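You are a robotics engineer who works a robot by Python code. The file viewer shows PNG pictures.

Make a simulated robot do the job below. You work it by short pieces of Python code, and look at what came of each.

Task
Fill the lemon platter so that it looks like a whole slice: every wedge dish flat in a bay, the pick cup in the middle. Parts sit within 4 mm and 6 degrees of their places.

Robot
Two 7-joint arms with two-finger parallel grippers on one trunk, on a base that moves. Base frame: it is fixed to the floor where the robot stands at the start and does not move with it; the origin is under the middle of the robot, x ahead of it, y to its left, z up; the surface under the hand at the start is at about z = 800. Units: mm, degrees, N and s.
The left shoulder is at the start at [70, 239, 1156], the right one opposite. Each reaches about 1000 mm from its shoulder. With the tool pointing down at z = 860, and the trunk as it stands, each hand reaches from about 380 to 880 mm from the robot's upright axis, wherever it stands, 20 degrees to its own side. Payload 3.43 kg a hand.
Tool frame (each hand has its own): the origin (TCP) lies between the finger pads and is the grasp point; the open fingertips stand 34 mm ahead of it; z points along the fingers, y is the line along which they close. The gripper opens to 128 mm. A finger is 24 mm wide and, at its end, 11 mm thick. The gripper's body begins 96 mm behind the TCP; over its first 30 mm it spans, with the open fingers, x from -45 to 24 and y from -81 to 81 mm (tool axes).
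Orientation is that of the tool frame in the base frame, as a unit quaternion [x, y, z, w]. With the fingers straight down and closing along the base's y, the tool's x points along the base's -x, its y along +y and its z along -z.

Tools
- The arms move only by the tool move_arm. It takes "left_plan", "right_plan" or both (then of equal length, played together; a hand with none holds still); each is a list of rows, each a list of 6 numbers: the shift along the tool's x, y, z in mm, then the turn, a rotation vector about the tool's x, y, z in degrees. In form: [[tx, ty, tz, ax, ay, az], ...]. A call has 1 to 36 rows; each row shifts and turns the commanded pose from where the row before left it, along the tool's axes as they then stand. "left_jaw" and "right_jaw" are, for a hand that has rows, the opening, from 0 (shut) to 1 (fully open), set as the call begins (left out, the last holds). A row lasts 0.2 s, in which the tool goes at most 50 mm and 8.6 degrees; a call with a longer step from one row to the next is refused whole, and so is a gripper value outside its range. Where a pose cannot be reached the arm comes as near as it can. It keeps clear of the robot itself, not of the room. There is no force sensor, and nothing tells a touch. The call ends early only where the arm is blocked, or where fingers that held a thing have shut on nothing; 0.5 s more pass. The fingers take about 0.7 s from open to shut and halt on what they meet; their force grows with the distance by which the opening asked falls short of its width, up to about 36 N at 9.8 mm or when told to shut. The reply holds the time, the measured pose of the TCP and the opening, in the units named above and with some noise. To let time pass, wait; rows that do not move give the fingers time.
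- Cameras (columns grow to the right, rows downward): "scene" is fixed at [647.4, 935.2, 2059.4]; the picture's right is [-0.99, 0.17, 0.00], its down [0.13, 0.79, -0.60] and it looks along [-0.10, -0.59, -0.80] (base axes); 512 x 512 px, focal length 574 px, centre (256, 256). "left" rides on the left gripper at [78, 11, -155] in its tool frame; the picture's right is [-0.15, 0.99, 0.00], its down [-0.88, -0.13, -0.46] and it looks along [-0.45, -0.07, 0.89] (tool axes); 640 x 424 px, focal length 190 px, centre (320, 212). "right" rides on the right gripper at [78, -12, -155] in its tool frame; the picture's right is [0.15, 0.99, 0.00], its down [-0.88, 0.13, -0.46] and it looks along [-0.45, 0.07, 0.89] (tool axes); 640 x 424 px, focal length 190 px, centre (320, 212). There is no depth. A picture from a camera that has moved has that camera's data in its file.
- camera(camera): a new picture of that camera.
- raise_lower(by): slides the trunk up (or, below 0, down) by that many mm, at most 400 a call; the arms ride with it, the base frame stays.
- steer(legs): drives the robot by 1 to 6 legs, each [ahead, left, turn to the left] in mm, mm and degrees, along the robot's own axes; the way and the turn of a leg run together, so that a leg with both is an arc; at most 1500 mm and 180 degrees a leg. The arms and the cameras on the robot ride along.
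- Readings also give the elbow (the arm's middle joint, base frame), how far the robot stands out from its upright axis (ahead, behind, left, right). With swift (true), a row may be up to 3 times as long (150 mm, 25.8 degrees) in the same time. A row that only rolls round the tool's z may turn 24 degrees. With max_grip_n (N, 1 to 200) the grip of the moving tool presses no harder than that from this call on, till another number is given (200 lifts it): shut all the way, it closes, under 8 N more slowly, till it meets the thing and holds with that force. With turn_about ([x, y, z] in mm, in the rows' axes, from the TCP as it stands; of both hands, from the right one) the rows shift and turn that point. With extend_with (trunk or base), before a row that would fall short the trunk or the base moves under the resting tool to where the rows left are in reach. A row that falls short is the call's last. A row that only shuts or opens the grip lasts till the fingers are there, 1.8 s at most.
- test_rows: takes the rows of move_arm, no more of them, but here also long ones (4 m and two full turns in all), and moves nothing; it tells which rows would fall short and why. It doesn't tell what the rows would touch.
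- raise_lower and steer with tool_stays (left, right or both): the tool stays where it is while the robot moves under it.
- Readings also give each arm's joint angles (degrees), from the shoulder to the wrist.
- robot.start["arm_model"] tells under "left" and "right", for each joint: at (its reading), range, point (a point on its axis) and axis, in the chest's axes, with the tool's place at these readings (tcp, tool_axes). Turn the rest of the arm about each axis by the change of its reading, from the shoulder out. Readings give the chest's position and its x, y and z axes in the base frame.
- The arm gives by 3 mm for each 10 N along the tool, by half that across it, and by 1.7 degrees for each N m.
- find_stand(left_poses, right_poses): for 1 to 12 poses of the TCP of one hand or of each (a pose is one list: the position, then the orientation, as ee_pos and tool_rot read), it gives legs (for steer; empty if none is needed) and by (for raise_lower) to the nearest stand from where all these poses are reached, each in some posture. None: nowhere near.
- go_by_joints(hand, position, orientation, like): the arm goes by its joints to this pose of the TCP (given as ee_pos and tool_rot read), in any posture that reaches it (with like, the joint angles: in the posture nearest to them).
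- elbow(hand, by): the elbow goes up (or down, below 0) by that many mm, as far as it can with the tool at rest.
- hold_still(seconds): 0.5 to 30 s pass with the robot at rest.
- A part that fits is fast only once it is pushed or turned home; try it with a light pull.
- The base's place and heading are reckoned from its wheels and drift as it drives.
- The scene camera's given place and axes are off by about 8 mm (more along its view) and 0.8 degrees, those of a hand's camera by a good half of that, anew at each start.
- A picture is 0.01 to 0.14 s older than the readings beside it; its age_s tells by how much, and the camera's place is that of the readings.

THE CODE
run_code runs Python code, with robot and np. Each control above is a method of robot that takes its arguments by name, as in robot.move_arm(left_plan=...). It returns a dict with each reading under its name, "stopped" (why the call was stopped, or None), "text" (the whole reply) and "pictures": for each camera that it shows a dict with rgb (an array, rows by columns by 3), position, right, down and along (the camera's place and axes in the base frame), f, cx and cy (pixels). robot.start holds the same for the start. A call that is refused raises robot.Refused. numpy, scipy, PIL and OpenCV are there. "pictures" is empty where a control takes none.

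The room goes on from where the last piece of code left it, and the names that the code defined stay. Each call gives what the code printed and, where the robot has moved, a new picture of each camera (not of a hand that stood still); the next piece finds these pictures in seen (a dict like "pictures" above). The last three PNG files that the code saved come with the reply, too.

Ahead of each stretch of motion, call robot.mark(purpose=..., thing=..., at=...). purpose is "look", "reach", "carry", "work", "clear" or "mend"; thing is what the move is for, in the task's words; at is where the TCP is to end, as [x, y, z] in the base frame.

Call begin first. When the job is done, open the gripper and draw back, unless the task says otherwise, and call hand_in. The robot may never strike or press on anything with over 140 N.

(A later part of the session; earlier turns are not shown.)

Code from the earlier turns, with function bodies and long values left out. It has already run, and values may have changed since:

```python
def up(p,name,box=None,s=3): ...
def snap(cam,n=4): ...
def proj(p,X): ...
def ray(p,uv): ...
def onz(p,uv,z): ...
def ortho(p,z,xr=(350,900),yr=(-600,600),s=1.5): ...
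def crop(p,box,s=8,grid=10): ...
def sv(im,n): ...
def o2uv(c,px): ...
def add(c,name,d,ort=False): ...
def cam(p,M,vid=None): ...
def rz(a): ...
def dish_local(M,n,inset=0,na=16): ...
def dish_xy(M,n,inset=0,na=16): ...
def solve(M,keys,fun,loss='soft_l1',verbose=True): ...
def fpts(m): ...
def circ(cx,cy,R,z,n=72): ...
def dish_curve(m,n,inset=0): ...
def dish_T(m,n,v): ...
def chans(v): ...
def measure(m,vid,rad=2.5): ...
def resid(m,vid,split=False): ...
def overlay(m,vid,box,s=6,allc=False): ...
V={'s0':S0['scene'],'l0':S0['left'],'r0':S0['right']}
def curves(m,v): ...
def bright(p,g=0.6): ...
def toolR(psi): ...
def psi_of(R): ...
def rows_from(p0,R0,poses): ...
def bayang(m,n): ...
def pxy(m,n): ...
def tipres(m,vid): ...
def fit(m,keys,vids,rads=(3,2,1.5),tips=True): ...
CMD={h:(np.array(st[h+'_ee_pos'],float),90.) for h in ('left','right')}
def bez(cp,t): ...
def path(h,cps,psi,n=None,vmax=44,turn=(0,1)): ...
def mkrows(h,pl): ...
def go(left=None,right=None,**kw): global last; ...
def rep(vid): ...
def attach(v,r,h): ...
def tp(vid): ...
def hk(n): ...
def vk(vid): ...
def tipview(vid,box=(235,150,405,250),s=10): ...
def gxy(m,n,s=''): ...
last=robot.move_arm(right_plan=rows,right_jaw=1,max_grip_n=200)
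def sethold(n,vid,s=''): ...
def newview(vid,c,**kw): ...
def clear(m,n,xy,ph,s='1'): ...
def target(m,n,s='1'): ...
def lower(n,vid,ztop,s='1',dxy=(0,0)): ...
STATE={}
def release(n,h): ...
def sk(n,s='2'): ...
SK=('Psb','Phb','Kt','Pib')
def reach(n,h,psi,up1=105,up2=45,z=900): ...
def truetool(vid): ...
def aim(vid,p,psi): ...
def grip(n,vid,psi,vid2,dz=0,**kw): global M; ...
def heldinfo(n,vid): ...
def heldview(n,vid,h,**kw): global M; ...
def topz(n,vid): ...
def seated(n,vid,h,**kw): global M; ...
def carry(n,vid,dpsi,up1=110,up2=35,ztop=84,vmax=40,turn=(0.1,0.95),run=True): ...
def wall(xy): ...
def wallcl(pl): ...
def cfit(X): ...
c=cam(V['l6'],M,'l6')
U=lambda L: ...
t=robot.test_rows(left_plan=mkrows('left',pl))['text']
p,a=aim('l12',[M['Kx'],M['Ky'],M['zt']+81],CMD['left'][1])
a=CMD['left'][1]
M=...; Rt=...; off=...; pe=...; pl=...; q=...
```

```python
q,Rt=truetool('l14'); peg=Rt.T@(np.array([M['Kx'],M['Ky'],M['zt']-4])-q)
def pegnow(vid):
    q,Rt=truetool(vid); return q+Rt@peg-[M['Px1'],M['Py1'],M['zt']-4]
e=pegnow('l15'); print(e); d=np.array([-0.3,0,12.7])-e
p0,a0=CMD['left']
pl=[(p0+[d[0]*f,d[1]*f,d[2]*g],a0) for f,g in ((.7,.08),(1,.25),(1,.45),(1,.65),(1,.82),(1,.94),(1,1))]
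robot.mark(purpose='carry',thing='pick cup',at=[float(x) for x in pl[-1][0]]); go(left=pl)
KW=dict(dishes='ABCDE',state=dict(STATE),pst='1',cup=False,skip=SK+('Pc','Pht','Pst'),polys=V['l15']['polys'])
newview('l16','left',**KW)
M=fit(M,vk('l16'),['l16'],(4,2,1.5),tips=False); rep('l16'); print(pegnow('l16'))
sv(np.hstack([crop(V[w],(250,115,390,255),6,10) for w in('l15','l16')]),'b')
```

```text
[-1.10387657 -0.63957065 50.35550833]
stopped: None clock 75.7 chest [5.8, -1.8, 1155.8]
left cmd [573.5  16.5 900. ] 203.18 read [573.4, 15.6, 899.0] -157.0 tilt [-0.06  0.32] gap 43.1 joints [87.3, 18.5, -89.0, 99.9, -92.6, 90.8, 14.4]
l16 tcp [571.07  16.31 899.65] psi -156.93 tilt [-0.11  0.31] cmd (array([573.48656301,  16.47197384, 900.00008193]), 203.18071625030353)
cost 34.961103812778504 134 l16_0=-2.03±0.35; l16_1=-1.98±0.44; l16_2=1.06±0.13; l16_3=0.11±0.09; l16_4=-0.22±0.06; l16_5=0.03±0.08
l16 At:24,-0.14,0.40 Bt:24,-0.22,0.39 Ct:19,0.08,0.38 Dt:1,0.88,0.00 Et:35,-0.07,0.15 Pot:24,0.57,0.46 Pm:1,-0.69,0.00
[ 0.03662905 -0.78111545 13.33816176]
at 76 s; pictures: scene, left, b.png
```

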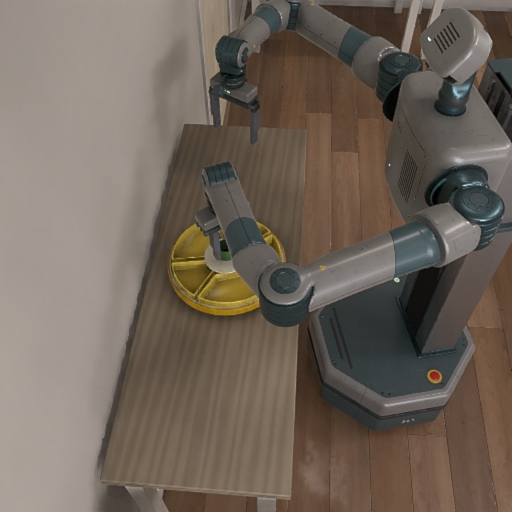

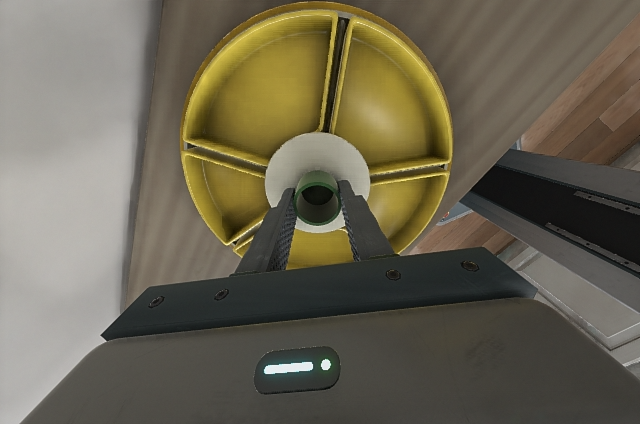

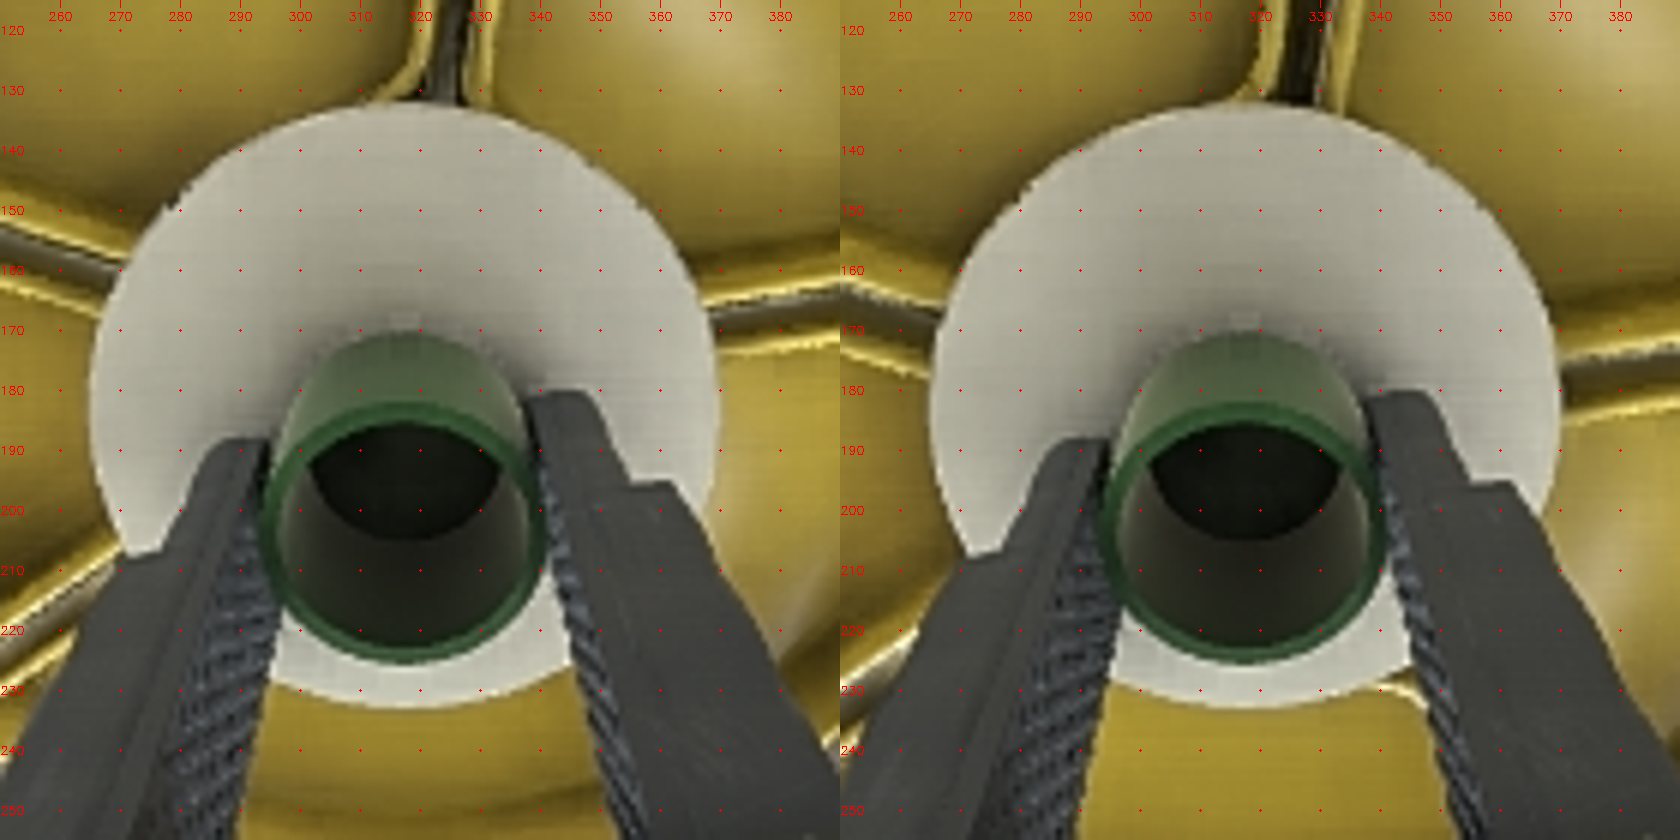

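```python
pe=np.array([500,290,1010.])
robot.mark(purpose='clear',thing='pick cup',at=[float(x) for x in pe])
go(left=[CMD['left']],left_jaw=0.75)
newview('l17','left',**KW)
sv(np.hstack([crop(V[w],(250,115,390,255),6,10) for w in('l16','l17')]),'b')
p0,a0=CMD['left']; pl=path('left',[p0+[0,0,120],pe+[25,-80,0],pe],a0); print(np.round([w-p0 for w,b in pl]).tolist())
t=robot.test_rows(left_plan=mkrows('left',pl))['text'];print(t)
if 'every row' in t: go(left=pl)
newview('s5','scene',dishes='ABCDE',state=dict(STATE),pst='1',skip=('Psb','Phb','Pib','Pc','Pht','Pst'))
newview('l18','left',dishes='ABCDE',state=dict(STATE),pst='1',skip=('Psb','Phb','Pib','Pc','Pht','Pst','Pit'))
sv(crop(V['s5'],(155,195,300,325),9,0),'a')
```

```text
stopped: None clock 76.4 chest [5.7, -1.8, 1155.9]
left cmd [573.5  16.5 900. ] 203.18 read [573.7, 16.0, 899.1] -157.0 tilt [-0.13  0.22] gap 96.6 joints [87.3, 18.5, -89.0, 99.8, -92.6, 90.8, 14.3]
l17 tcp [571.35  16.65 899.64] psi -156.95 tilt [-0.16  0.36] cmd (array([573.48656301,  16.47197384, 900.00008193]), 203.18071625030353)
[[-1.0, 2.0, 21.0], [-5.0, 21.0, 58.0], [-14.0, 54.0, 82.0], [-24.0, 92.0, 96.0], [-34.0, 132.0, 104.0], [-45.0, 172.0, 109.0], [-56.0, 213.0, 110.0], [-67.0, 253.0, 110.0], [-73.0, 274.0, 110.0]]
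every row is in reach
stopped: None clock 79.2 chest [4.2, 0.4, 1156.1]
left cmd [ 500.  290. 1010.] 203.18 read [498.7, 290.4, 1010.1] -157.0 tilt [-0.22  0.29] gap 96.6 joints [95.6, 56.5, -81.5, 121.5, -80.5, 99.8, -1.0]
l18 tcp [ 498.17  290.21 1009.5 ] psi -156.93 tilt [-0.11  0.27] cmd (array([ 500.,  290., 1010.]), 203.18071625030353)
at 79 s; pictures: scene, left, b.png, a.png
```

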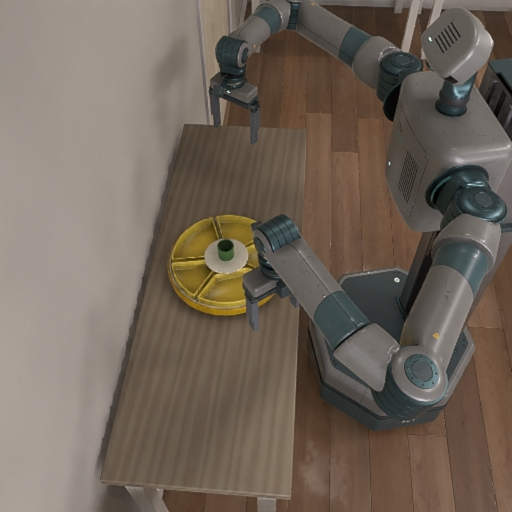

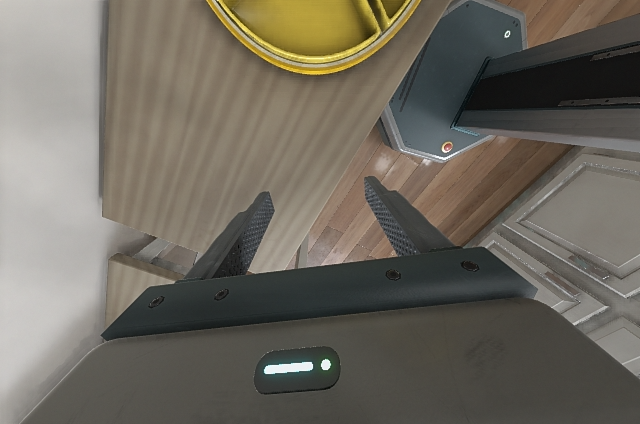

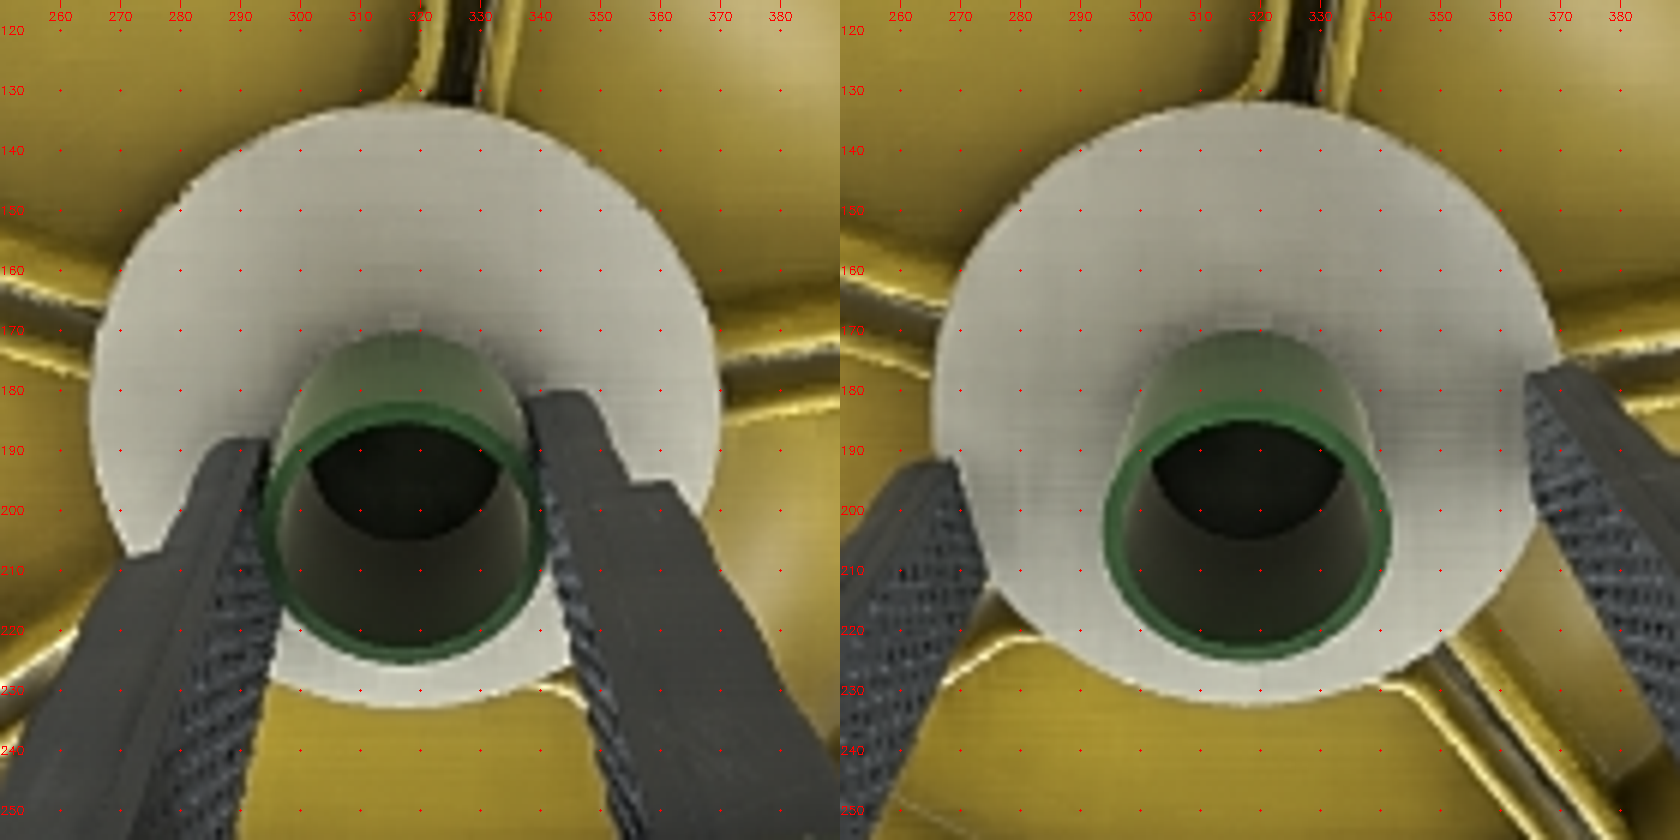

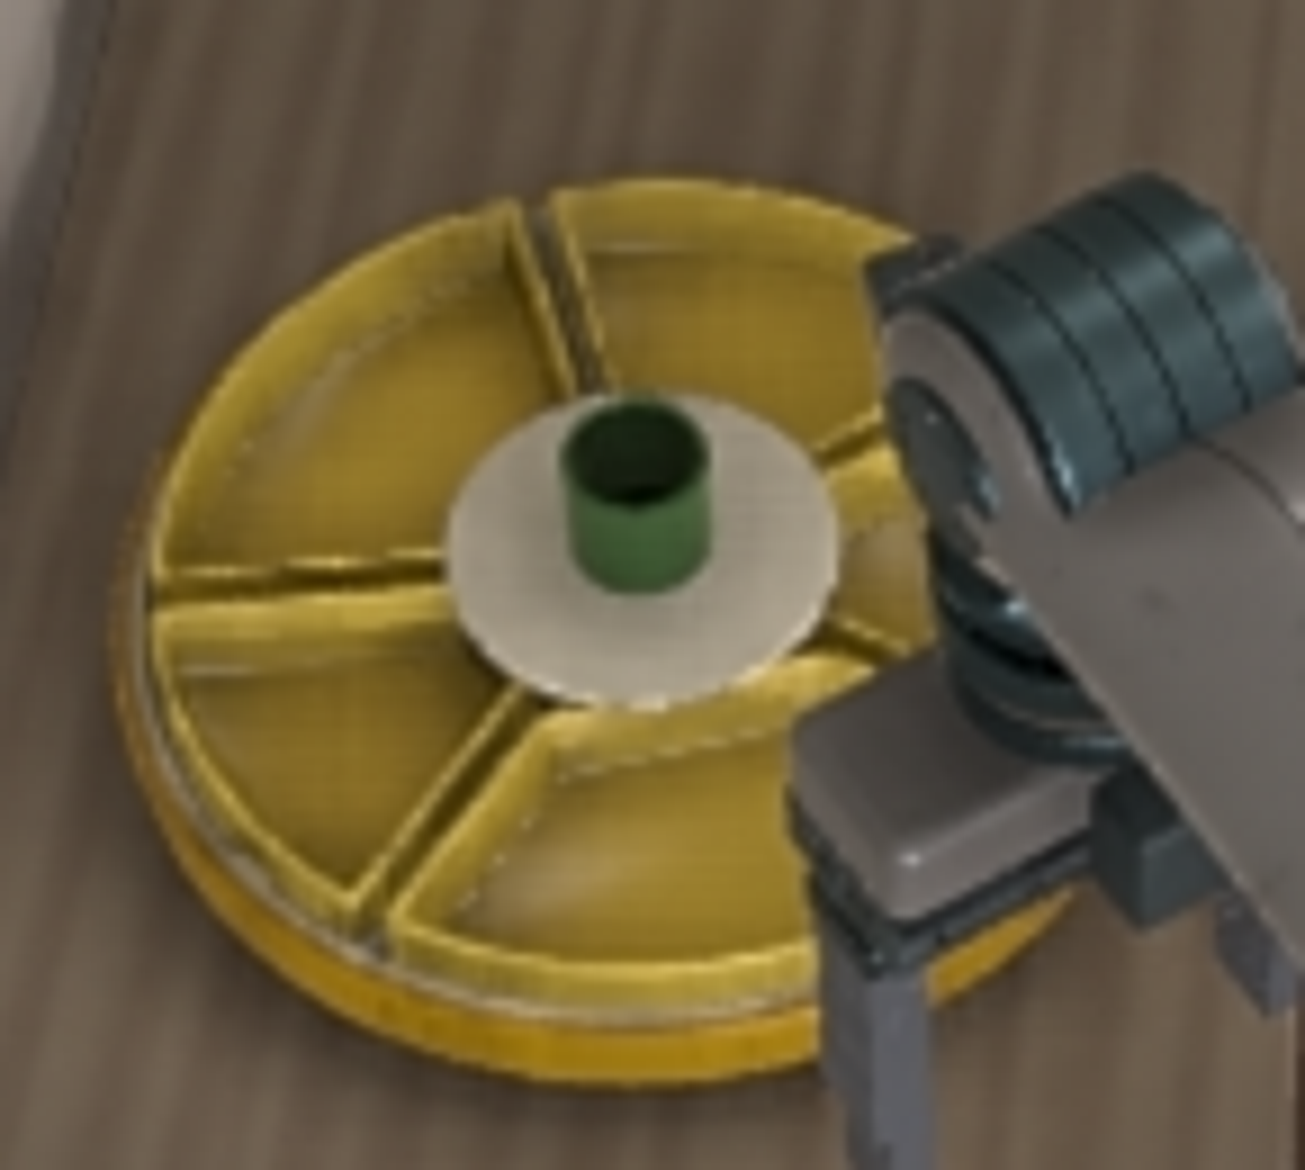

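```python
m=dict(M); m.update(Kx=M['Px1'],Ky=M['Py1'],Sx=M['Px1'],Sy=M['Py1'],Kz=M['Kz']+13.2,Sz=M['Sz']+13.2)
V['s5']['polys']=[[(250,222),(280,212),(330,280),(260,330),(242,330),(242,272),(255,265)]]; V['s5'].pop('ch',None); V['s5']['skip']+=('Kt','Kb','St')
m=fit(m,['Px1','Py1']+vk('l17')+[q for n in 'ABCDE' for q in sk(n)],['s5','s4','l17','l11','l6','r8','r13','r18'],(1.5,),tips=False)
for n in 'ABCDE':
    x=target(m,n); print(n,'offset mm',np.linalg.norm(gxy(m,n,'2')-x[:2]-rz(x[2])@[(m['Rd']+m[n+'d'])/2,0]).round(1),'deg',round((m[n+'2p']-x[2]+180)%360-180,1),'z',round(m[n+'2z'],1))
sv(overlay(m,'s5',(195,228,260,283),18,1),'a')
```

```text
cost 187.1193621051197 1174 Px1=574.64±0.04; Py1=15.66±0.04; l17_0=-0.71±0.57; l17_1=-0.29±0.54; l17_2=-0.06±0.27; l17_3=0.04±0.11; l17_4=-0.11±0.11; l17_5=0.09±0.12; A2x=574.55±0.21; A2y=14.58±0.12; A2p=239.23±0.11; A2z=13.06±0.11; B2x=574.43±0.18; B2y=16.22±0.50; B2p=22.18±0.32; B2z=13.46±0.37; C2x=574.13±0.15; C2y=16.66±0.35; C2p=173.22±0.18; C2z=13.16±0.12; D2x=574.38±0.14; D2y=16.69±0.06; D2p=95.60±0.06; D2z=13.61±0.07; E2x=573.52±0.10; E2y=14.10±0.11; E2p=316.40±0.07; E2z=13.04±0.12
A offset mm 0.8 deg -0.4 z 13.1
B offset mm 0.6 deg -0.6 z 13.5
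C offset mm 0.3 deg 0.7 z 13.2
D offset mm 0.4 deg 0.0 z 13.6
E offset mm 0.9 deg 0.6 z 13.0
at 79 s; pictures: a.png
```

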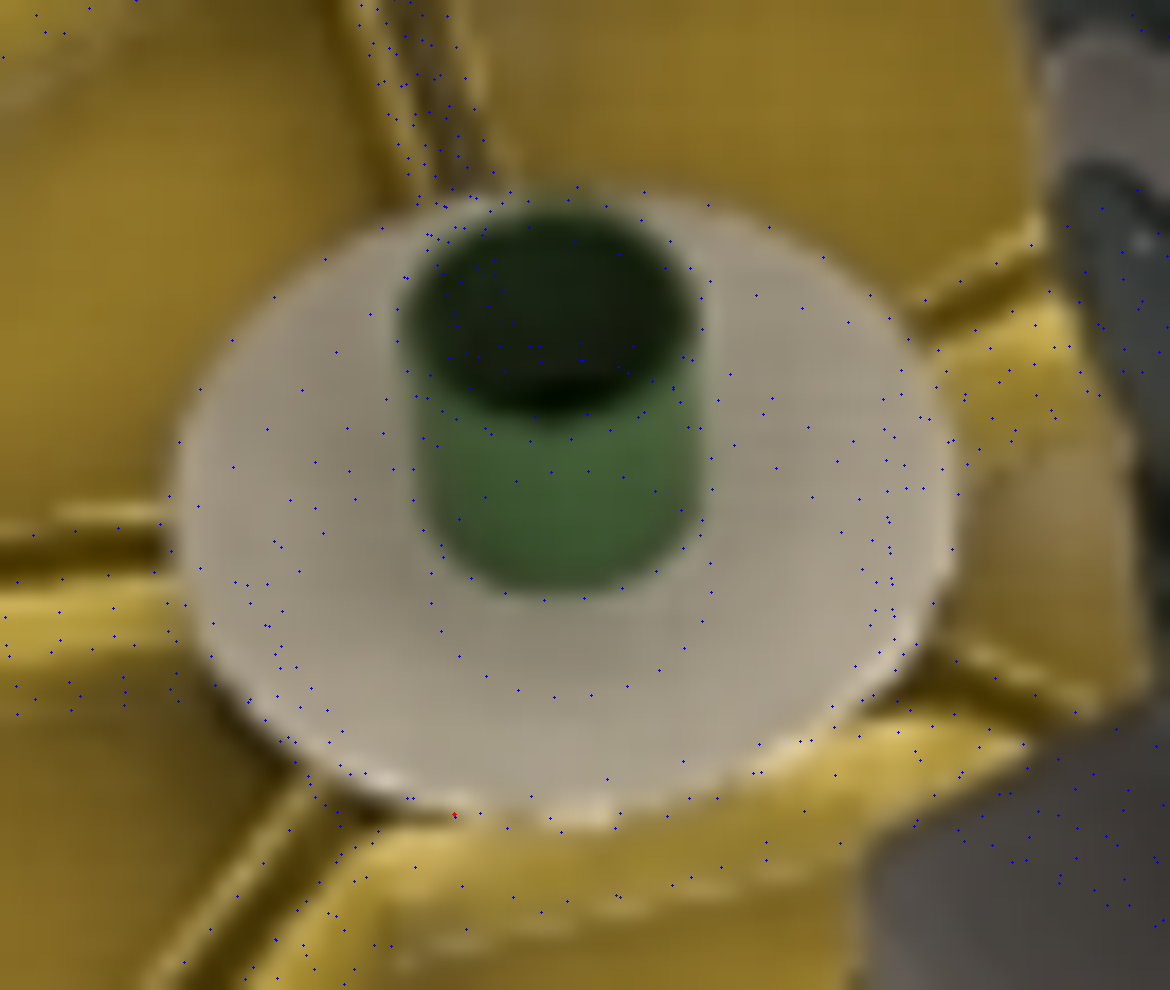

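Request:
hand_in()

```text
Handed in.
```

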